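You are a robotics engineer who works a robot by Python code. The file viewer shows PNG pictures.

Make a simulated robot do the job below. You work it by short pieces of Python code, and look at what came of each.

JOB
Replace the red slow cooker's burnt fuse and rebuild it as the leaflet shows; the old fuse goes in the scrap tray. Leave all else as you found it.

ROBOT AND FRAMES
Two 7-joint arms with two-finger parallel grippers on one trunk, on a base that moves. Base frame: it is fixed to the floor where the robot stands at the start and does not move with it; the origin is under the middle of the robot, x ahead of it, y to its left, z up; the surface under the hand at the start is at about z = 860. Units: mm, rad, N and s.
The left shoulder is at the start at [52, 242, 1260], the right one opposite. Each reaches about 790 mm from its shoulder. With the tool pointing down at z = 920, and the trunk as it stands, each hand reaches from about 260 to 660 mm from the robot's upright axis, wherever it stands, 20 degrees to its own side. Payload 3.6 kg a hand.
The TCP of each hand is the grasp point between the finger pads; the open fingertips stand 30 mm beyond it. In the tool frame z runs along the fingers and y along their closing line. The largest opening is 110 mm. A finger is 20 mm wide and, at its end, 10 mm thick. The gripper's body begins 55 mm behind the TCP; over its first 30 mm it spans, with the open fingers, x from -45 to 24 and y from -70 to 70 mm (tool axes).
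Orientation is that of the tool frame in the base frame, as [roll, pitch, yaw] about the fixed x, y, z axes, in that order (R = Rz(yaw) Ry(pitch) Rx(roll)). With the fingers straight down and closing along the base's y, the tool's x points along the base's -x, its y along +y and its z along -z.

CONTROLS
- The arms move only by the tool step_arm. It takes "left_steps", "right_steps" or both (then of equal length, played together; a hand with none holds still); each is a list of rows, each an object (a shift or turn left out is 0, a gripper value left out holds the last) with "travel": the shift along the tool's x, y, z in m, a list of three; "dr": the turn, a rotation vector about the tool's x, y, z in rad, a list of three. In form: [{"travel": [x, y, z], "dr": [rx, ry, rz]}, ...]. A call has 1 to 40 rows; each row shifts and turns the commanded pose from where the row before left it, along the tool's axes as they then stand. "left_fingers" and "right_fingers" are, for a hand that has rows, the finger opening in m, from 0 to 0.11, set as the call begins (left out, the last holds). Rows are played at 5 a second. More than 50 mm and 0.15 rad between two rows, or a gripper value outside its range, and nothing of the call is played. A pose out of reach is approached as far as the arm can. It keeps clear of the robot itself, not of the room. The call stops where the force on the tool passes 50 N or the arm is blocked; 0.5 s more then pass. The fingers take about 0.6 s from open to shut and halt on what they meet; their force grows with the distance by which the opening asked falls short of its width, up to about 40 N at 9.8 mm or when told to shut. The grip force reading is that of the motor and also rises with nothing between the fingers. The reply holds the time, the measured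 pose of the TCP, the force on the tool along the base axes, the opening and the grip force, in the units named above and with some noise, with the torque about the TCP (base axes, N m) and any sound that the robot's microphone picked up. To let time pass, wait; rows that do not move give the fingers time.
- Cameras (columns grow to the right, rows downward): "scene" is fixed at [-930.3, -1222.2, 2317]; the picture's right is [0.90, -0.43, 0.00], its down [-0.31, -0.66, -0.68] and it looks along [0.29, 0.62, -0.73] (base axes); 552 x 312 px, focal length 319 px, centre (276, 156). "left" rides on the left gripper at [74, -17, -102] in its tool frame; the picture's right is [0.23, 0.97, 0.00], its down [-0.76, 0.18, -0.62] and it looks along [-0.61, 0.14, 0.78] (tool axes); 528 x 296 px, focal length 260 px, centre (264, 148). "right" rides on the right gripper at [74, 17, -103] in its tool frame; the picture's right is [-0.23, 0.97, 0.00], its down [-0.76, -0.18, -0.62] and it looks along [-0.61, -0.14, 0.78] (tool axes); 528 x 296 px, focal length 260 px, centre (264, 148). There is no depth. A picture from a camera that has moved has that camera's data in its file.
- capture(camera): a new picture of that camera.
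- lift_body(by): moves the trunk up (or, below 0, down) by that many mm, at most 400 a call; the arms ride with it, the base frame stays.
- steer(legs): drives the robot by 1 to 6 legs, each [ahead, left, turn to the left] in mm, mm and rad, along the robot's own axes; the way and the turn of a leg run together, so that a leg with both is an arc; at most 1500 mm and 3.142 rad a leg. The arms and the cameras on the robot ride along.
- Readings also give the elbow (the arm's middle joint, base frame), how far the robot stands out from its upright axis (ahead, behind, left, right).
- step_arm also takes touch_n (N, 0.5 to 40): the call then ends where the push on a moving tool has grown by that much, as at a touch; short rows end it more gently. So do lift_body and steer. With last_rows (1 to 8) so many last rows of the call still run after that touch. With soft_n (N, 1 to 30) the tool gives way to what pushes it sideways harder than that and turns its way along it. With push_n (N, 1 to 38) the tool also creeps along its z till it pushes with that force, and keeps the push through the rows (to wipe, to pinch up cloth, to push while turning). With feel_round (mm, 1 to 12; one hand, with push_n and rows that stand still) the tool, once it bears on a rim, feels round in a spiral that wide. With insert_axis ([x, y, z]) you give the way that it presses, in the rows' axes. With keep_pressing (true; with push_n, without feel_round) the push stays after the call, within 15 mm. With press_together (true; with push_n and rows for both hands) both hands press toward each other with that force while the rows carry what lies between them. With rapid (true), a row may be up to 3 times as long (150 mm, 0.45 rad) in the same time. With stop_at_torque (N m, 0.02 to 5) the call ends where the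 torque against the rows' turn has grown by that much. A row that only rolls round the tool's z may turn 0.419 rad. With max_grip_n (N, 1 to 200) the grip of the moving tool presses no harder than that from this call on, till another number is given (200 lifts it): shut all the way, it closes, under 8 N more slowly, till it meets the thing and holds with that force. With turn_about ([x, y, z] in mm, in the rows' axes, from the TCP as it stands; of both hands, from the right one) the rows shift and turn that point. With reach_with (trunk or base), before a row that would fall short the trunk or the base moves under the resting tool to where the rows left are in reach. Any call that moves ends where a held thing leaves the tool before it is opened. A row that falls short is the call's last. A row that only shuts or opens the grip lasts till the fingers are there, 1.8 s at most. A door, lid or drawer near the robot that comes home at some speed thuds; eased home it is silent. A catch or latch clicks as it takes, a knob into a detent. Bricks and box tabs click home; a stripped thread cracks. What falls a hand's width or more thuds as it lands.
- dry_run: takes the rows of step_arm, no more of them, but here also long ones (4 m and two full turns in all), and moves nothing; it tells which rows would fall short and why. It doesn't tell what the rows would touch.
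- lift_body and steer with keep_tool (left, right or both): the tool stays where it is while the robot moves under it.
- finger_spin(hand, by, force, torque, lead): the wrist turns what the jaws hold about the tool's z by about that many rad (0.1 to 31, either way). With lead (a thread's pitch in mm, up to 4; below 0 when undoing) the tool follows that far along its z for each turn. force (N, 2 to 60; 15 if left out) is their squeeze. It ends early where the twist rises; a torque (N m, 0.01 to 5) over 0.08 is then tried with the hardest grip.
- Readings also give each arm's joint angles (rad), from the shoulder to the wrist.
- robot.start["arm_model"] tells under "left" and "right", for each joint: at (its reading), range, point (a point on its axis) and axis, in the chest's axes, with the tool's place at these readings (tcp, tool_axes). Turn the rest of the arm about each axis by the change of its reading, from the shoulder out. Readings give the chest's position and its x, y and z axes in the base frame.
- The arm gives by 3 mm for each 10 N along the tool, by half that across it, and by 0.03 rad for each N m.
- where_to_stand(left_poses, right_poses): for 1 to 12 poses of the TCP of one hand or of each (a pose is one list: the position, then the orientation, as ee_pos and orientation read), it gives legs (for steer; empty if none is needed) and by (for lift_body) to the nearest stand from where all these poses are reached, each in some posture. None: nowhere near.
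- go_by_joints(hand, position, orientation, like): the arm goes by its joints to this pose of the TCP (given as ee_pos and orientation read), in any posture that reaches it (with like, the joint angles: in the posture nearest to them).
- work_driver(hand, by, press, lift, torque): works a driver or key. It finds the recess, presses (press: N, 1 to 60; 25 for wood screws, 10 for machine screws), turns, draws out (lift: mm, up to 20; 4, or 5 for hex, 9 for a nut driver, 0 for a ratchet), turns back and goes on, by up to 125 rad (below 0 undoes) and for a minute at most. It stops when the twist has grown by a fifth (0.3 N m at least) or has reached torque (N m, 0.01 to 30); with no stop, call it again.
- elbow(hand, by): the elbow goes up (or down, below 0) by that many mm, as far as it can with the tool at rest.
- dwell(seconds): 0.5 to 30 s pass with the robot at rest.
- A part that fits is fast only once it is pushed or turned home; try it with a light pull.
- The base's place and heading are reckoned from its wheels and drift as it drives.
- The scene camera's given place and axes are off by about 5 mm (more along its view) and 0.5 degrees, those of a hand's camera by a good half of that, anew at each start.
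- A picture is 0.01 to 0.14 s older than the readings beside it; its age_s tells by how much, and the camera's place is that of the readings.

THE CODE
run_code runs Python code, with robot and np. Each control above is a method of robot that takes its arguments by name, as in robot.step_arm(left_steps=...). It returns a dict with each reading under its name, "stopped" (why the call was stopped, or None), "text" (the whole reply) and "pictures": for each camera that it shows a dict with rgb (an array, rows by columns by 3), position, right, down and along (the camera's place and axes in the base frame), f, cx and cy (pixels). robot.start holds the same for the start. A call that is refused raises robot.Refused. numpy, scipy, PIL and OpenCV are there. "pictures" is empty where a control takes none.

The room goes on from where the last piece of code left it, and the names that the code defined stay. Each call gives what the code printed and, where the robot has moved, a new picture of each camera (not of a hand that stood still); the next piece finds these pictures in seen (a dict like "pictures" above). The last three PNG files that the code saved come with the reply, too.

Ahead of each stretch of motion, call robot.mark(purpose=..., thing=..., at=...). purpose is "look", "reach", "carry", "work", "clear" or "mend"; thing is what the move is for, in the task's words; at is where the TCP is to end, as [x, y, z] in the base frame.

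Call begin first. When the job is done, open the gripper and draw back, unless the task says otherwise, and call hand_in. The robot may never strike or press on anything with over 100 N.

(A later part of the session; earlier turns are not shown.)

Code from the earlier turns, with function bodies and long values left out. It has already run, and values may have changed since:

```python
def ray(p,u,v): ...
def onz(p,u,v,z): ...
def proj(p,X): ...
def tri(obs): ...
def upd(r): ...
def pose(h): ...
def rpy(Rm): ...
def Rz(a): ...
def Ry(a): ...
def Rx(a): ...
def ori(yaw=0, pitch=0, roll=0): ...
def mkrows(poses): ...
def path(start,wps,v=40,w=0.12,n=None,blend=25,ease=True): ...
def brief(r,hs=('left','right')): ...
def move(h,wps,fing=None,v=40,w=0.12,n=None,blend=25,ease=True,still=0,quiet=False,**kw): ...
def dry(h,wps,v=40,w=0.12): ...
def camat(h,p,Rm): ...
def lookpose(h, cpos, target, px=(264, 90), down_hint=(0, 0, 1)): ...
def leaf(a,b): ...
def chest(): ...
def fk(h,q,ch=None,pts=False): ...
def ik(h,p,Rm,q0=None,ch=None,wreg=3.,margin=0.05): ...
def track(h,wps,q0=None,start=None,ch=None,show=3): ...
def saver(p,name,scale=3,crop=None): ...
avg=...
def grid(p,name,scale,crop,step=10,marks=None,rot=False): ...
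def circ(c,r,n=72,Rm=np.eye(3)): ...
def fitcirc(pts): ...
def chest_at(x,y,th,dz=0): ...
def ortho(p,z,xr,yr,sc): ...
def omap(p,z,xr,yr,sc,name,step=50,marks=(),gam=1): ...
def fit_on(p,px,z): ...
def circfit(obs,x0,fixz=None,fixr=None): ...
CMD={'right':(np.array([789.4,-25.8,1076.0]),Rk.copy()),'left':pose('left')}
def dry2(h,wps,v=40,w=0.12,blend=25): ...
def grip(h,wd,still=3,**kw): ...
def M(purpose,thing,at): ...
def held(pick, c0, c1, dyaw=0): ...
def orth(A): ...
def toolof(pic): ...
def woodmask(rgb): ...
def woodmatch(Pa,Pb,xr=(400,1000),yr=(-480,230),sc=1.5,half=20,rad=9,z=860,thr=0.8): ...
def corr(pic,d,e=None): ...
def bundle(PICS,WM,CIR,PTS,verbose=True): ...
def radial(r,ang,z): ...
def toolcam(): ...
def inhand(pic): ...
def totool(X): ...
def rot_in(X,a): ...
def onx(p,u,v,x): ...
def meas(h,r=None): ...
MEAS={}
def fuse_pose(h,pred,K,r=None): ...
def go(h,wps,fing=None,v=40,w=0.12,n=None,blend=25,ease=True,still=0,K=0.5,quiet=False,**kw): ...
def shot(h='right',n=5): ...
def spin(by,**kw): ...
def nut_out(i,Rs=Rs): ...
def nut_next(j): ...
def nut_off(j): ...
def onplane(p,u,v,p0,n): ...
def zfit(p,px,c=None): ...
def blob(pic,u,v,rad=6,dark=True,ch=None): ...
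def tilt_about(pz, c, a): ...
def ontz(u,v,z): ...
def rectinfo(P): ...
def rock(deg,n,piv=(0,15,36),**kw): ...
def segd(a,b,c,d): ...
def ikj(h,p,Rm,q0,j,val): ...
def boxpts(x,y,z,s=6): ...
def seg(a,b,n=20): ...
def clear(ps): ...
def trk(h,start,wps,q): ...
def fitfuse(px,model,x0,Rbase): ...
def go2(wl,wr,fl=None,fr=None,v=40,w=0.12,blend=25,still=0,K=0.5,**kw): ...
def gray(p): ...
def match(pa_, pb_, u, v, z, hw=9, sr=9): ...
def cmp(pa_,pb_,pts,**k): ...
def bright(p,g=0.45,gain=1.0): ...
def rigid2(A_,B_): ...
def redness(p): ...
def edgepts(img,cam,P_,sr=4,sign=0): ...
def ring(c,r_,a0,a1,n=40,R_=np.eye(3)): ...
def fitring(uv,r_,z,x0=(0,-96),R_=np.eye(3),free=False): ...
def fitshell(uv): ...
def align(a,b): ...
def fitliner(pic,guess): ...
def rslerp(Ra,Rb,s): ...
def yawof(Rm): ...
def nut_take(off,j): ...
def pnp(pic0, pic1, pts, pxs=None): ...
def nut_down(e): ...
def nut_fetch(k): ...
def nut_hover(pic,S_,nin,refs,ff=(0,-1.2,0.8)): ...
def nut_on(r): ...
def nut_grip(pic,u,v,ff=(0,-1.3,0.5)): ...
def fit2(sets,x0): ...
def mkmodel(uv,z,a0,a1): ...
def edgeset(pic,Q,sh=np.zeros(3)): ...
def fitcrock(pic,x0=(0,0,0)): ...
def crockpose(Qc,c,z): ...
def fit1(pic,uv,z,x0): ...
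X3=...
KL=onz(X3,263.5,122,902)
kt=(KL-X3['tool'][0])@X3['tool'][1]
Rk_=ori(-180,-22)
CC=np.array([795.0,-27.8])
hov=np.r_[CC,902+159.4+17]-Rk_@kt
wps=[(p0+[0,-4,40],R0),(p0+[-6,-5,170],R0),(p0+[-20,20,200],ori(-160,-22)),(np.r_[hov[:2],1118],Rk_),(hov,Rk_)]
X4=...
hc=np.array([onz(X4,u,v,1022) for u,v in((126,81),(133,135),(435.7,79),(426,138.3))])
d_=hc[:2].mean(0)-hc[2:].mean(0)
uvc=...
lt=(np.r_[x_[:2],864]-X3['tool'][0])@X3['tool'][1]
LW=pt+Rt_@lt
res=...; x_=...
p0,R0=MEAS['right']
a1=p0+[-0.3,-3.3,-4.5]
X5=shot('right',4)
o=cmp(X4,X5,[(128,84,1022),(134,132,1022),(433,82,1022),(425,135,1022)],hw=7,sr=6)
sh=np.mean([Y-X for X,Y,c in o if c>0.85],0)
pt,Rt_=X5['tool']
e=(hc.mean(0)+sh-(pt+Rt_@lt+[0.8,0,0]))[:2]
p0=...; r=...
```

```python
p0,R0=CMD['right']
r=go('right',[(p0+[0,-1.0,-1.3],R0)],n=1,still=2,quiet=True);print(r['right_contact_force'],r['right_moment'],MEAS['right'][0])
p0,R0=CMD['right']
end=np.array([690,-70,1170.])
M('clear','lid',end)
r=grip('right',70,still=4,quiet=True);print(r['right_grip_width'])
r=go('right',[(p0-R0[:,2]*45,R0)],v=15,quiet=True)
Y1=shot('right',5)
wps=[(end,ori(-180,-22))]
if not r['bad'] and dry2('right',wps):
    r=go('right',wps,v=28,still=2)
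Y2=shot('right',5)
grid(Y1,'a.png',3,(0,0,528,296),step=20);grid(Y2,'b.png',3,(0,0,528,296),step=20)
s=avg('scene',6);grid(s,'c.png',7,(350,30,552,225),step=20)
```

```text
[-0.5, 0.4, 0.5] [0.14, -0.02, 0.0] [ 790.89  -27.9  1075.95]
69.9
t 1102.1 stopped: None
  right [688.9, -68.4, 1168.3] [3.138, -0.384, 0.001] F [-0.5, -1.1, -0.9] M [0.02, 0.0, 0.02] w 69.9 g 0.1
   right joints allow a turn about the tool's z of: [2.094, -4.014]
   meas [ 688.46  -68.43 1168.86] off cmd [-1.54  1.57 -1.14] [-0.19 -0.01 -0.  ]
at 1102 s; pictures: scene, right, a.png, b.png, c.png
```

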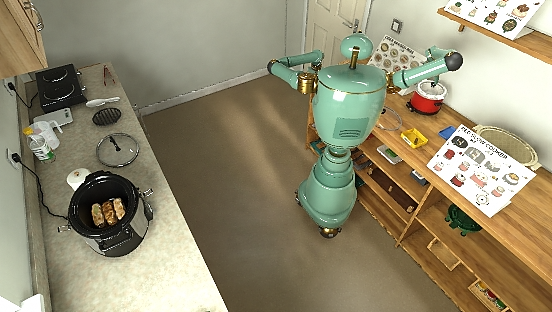

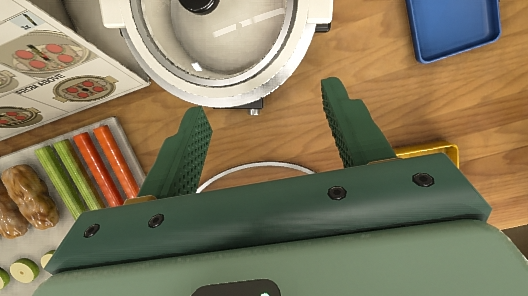

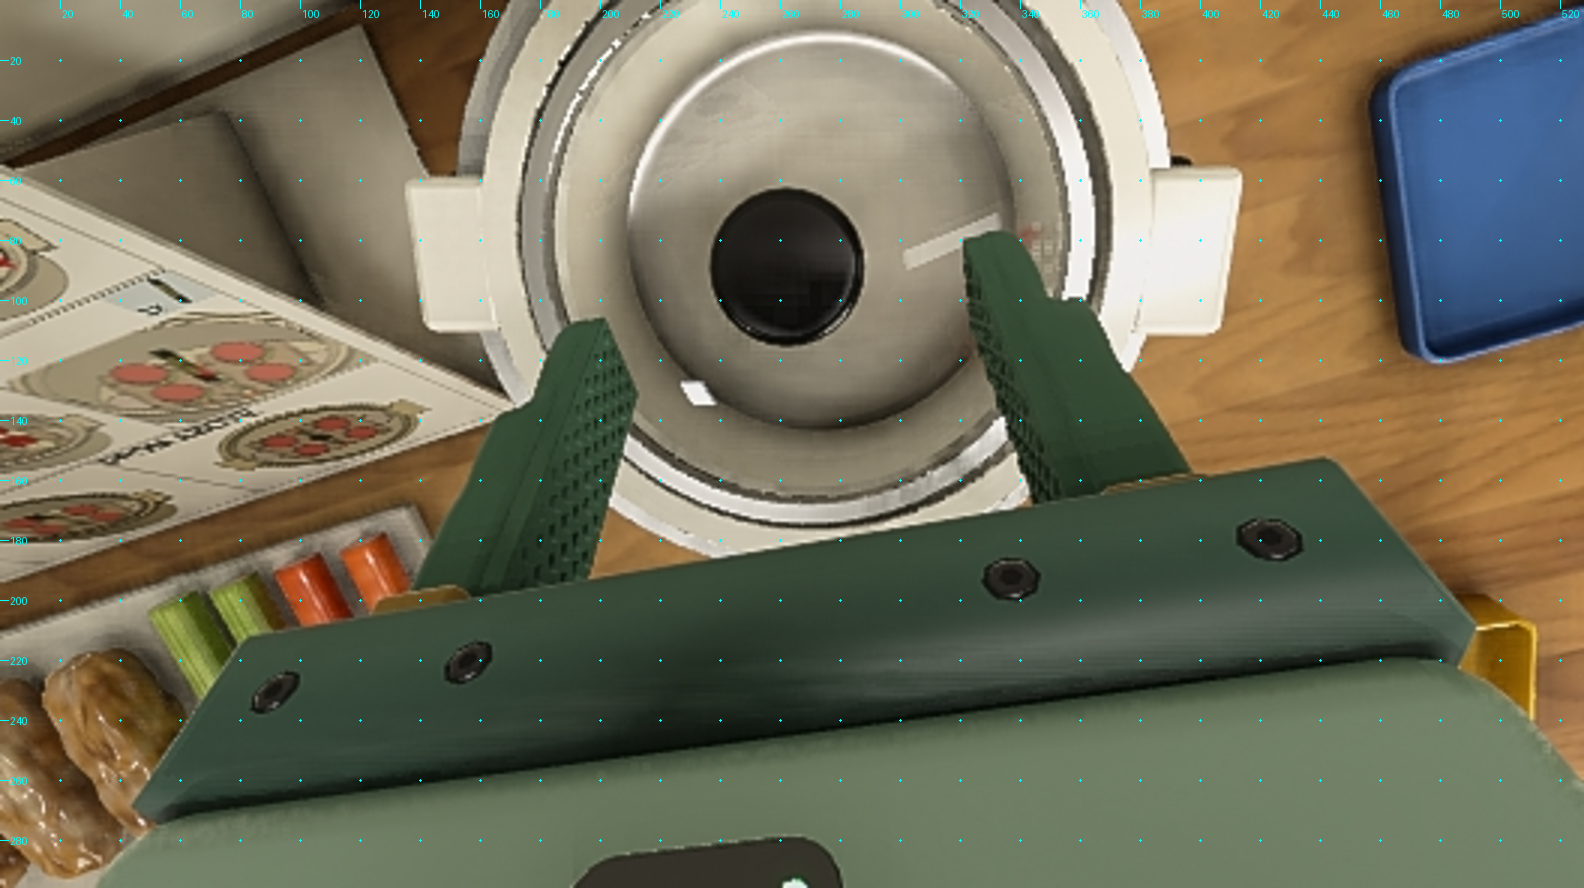

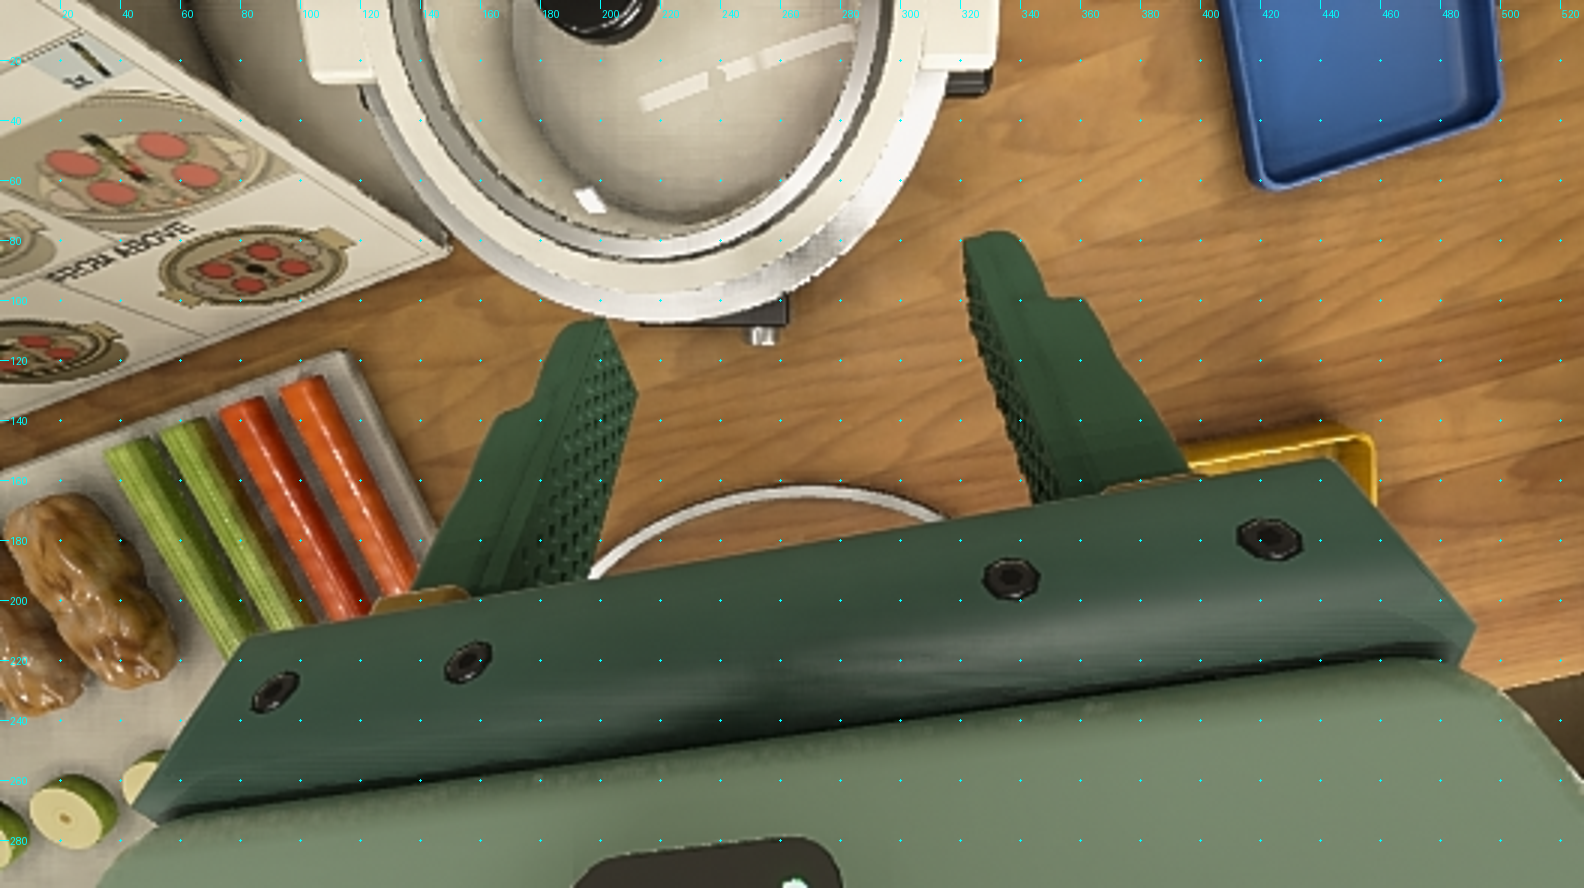

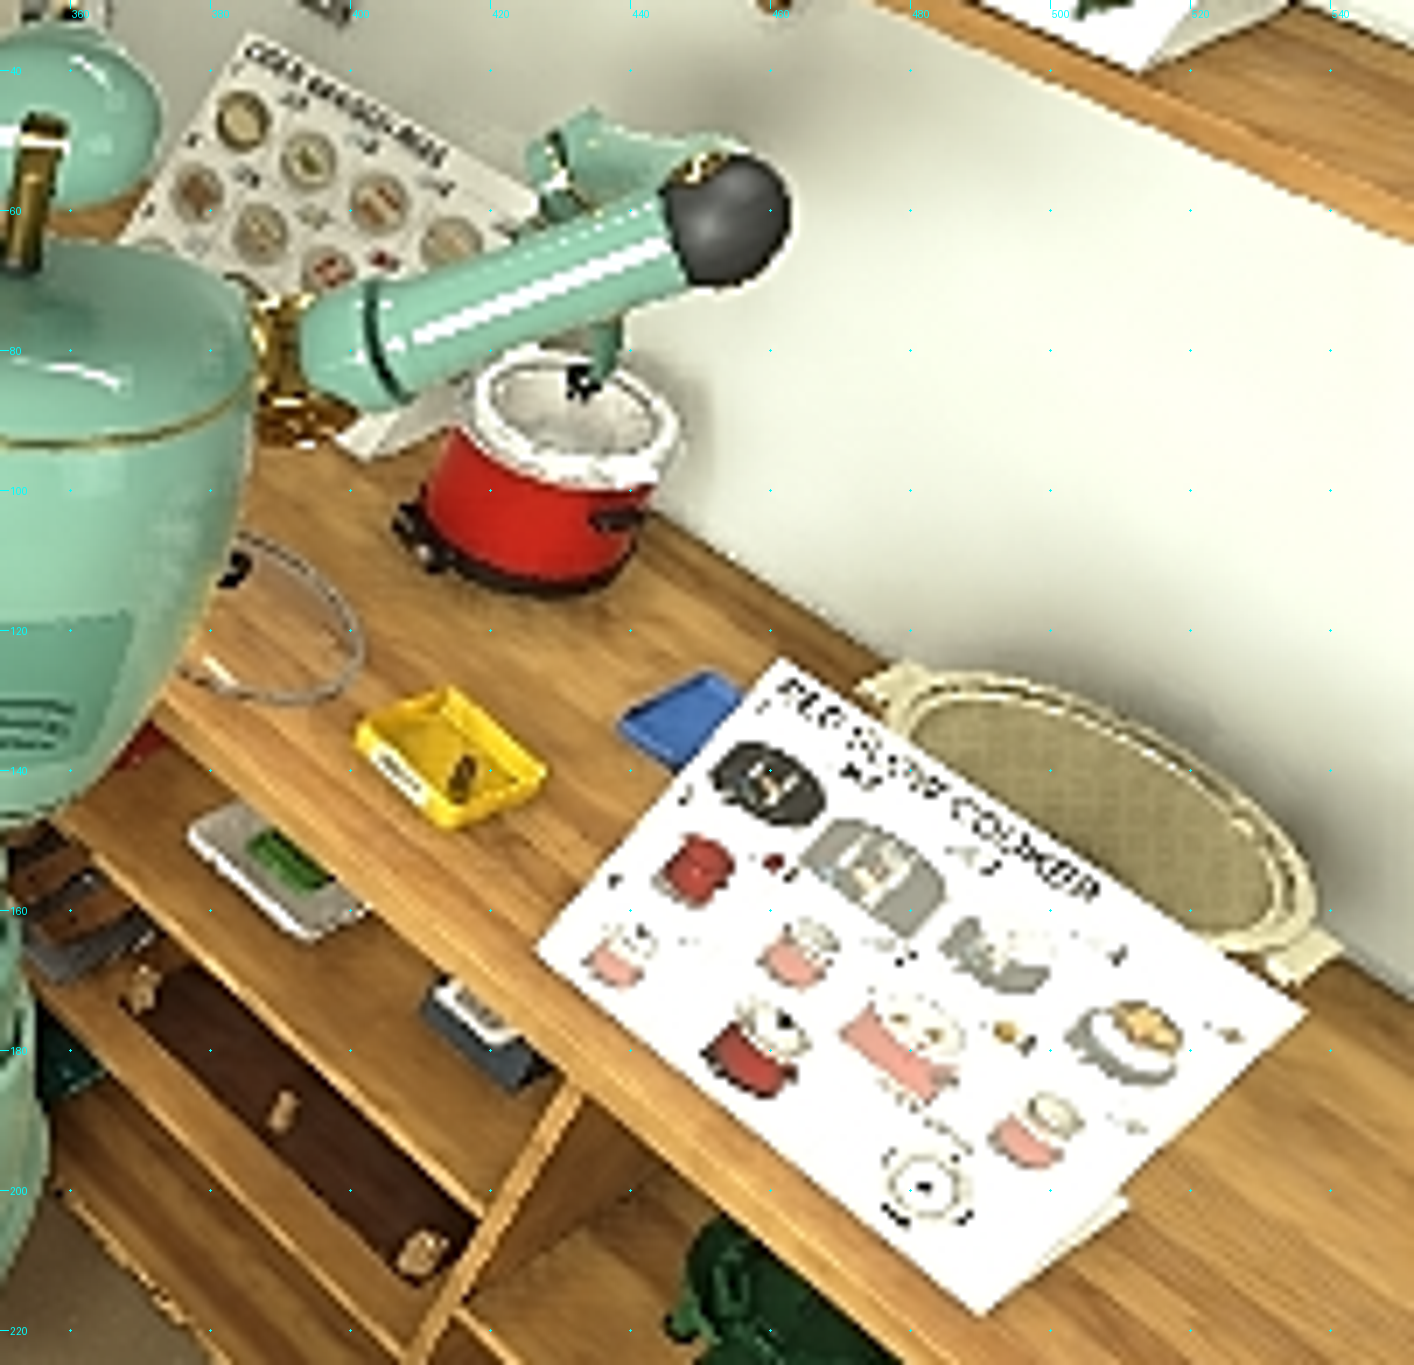

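```python
from PIL import Image
for cam in ("scene","right"):
    r = robot.capture(camera=cam)
    im = Image.fromarray(np.asarray(r["pictures"][cam]["rgb"]).astype("uint8"))
    im = im.resize((im.width*2, im.height*2), Image.LANCZOS)
    im.save(f"final_{cam}.png")
print(r["text"])
```

```text
taken
at 1102 s; pictures: final_scene.png, final_right.png
```

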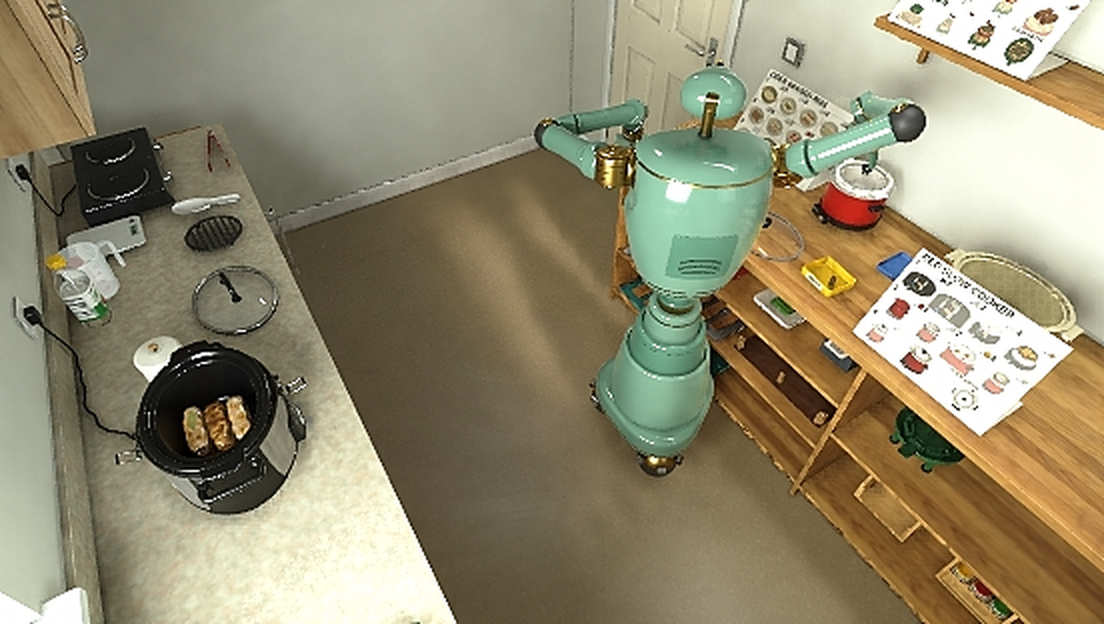

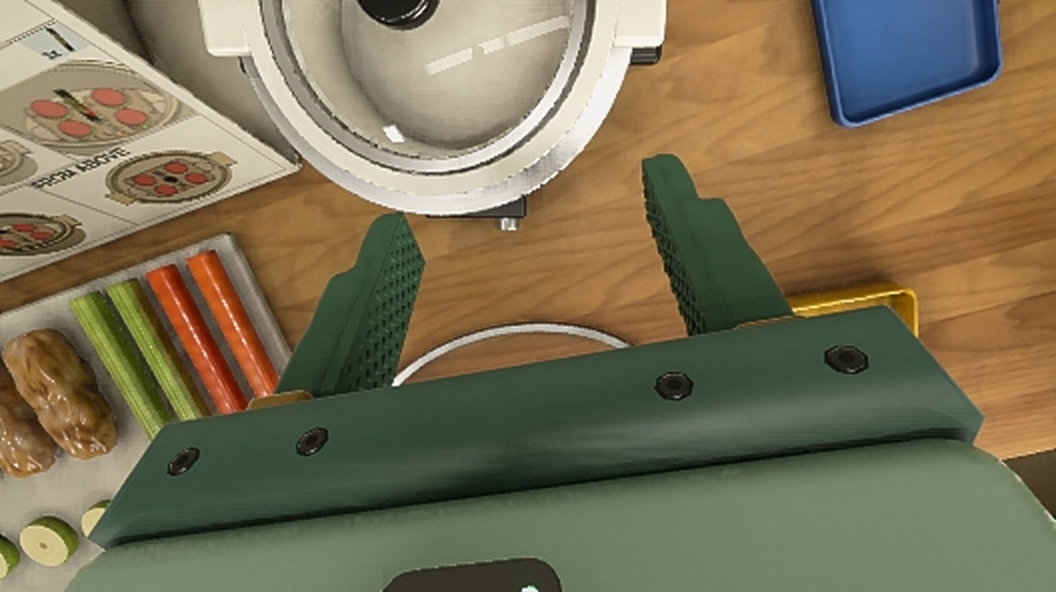

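Request:
hand_in()

```text
Handed in.
```

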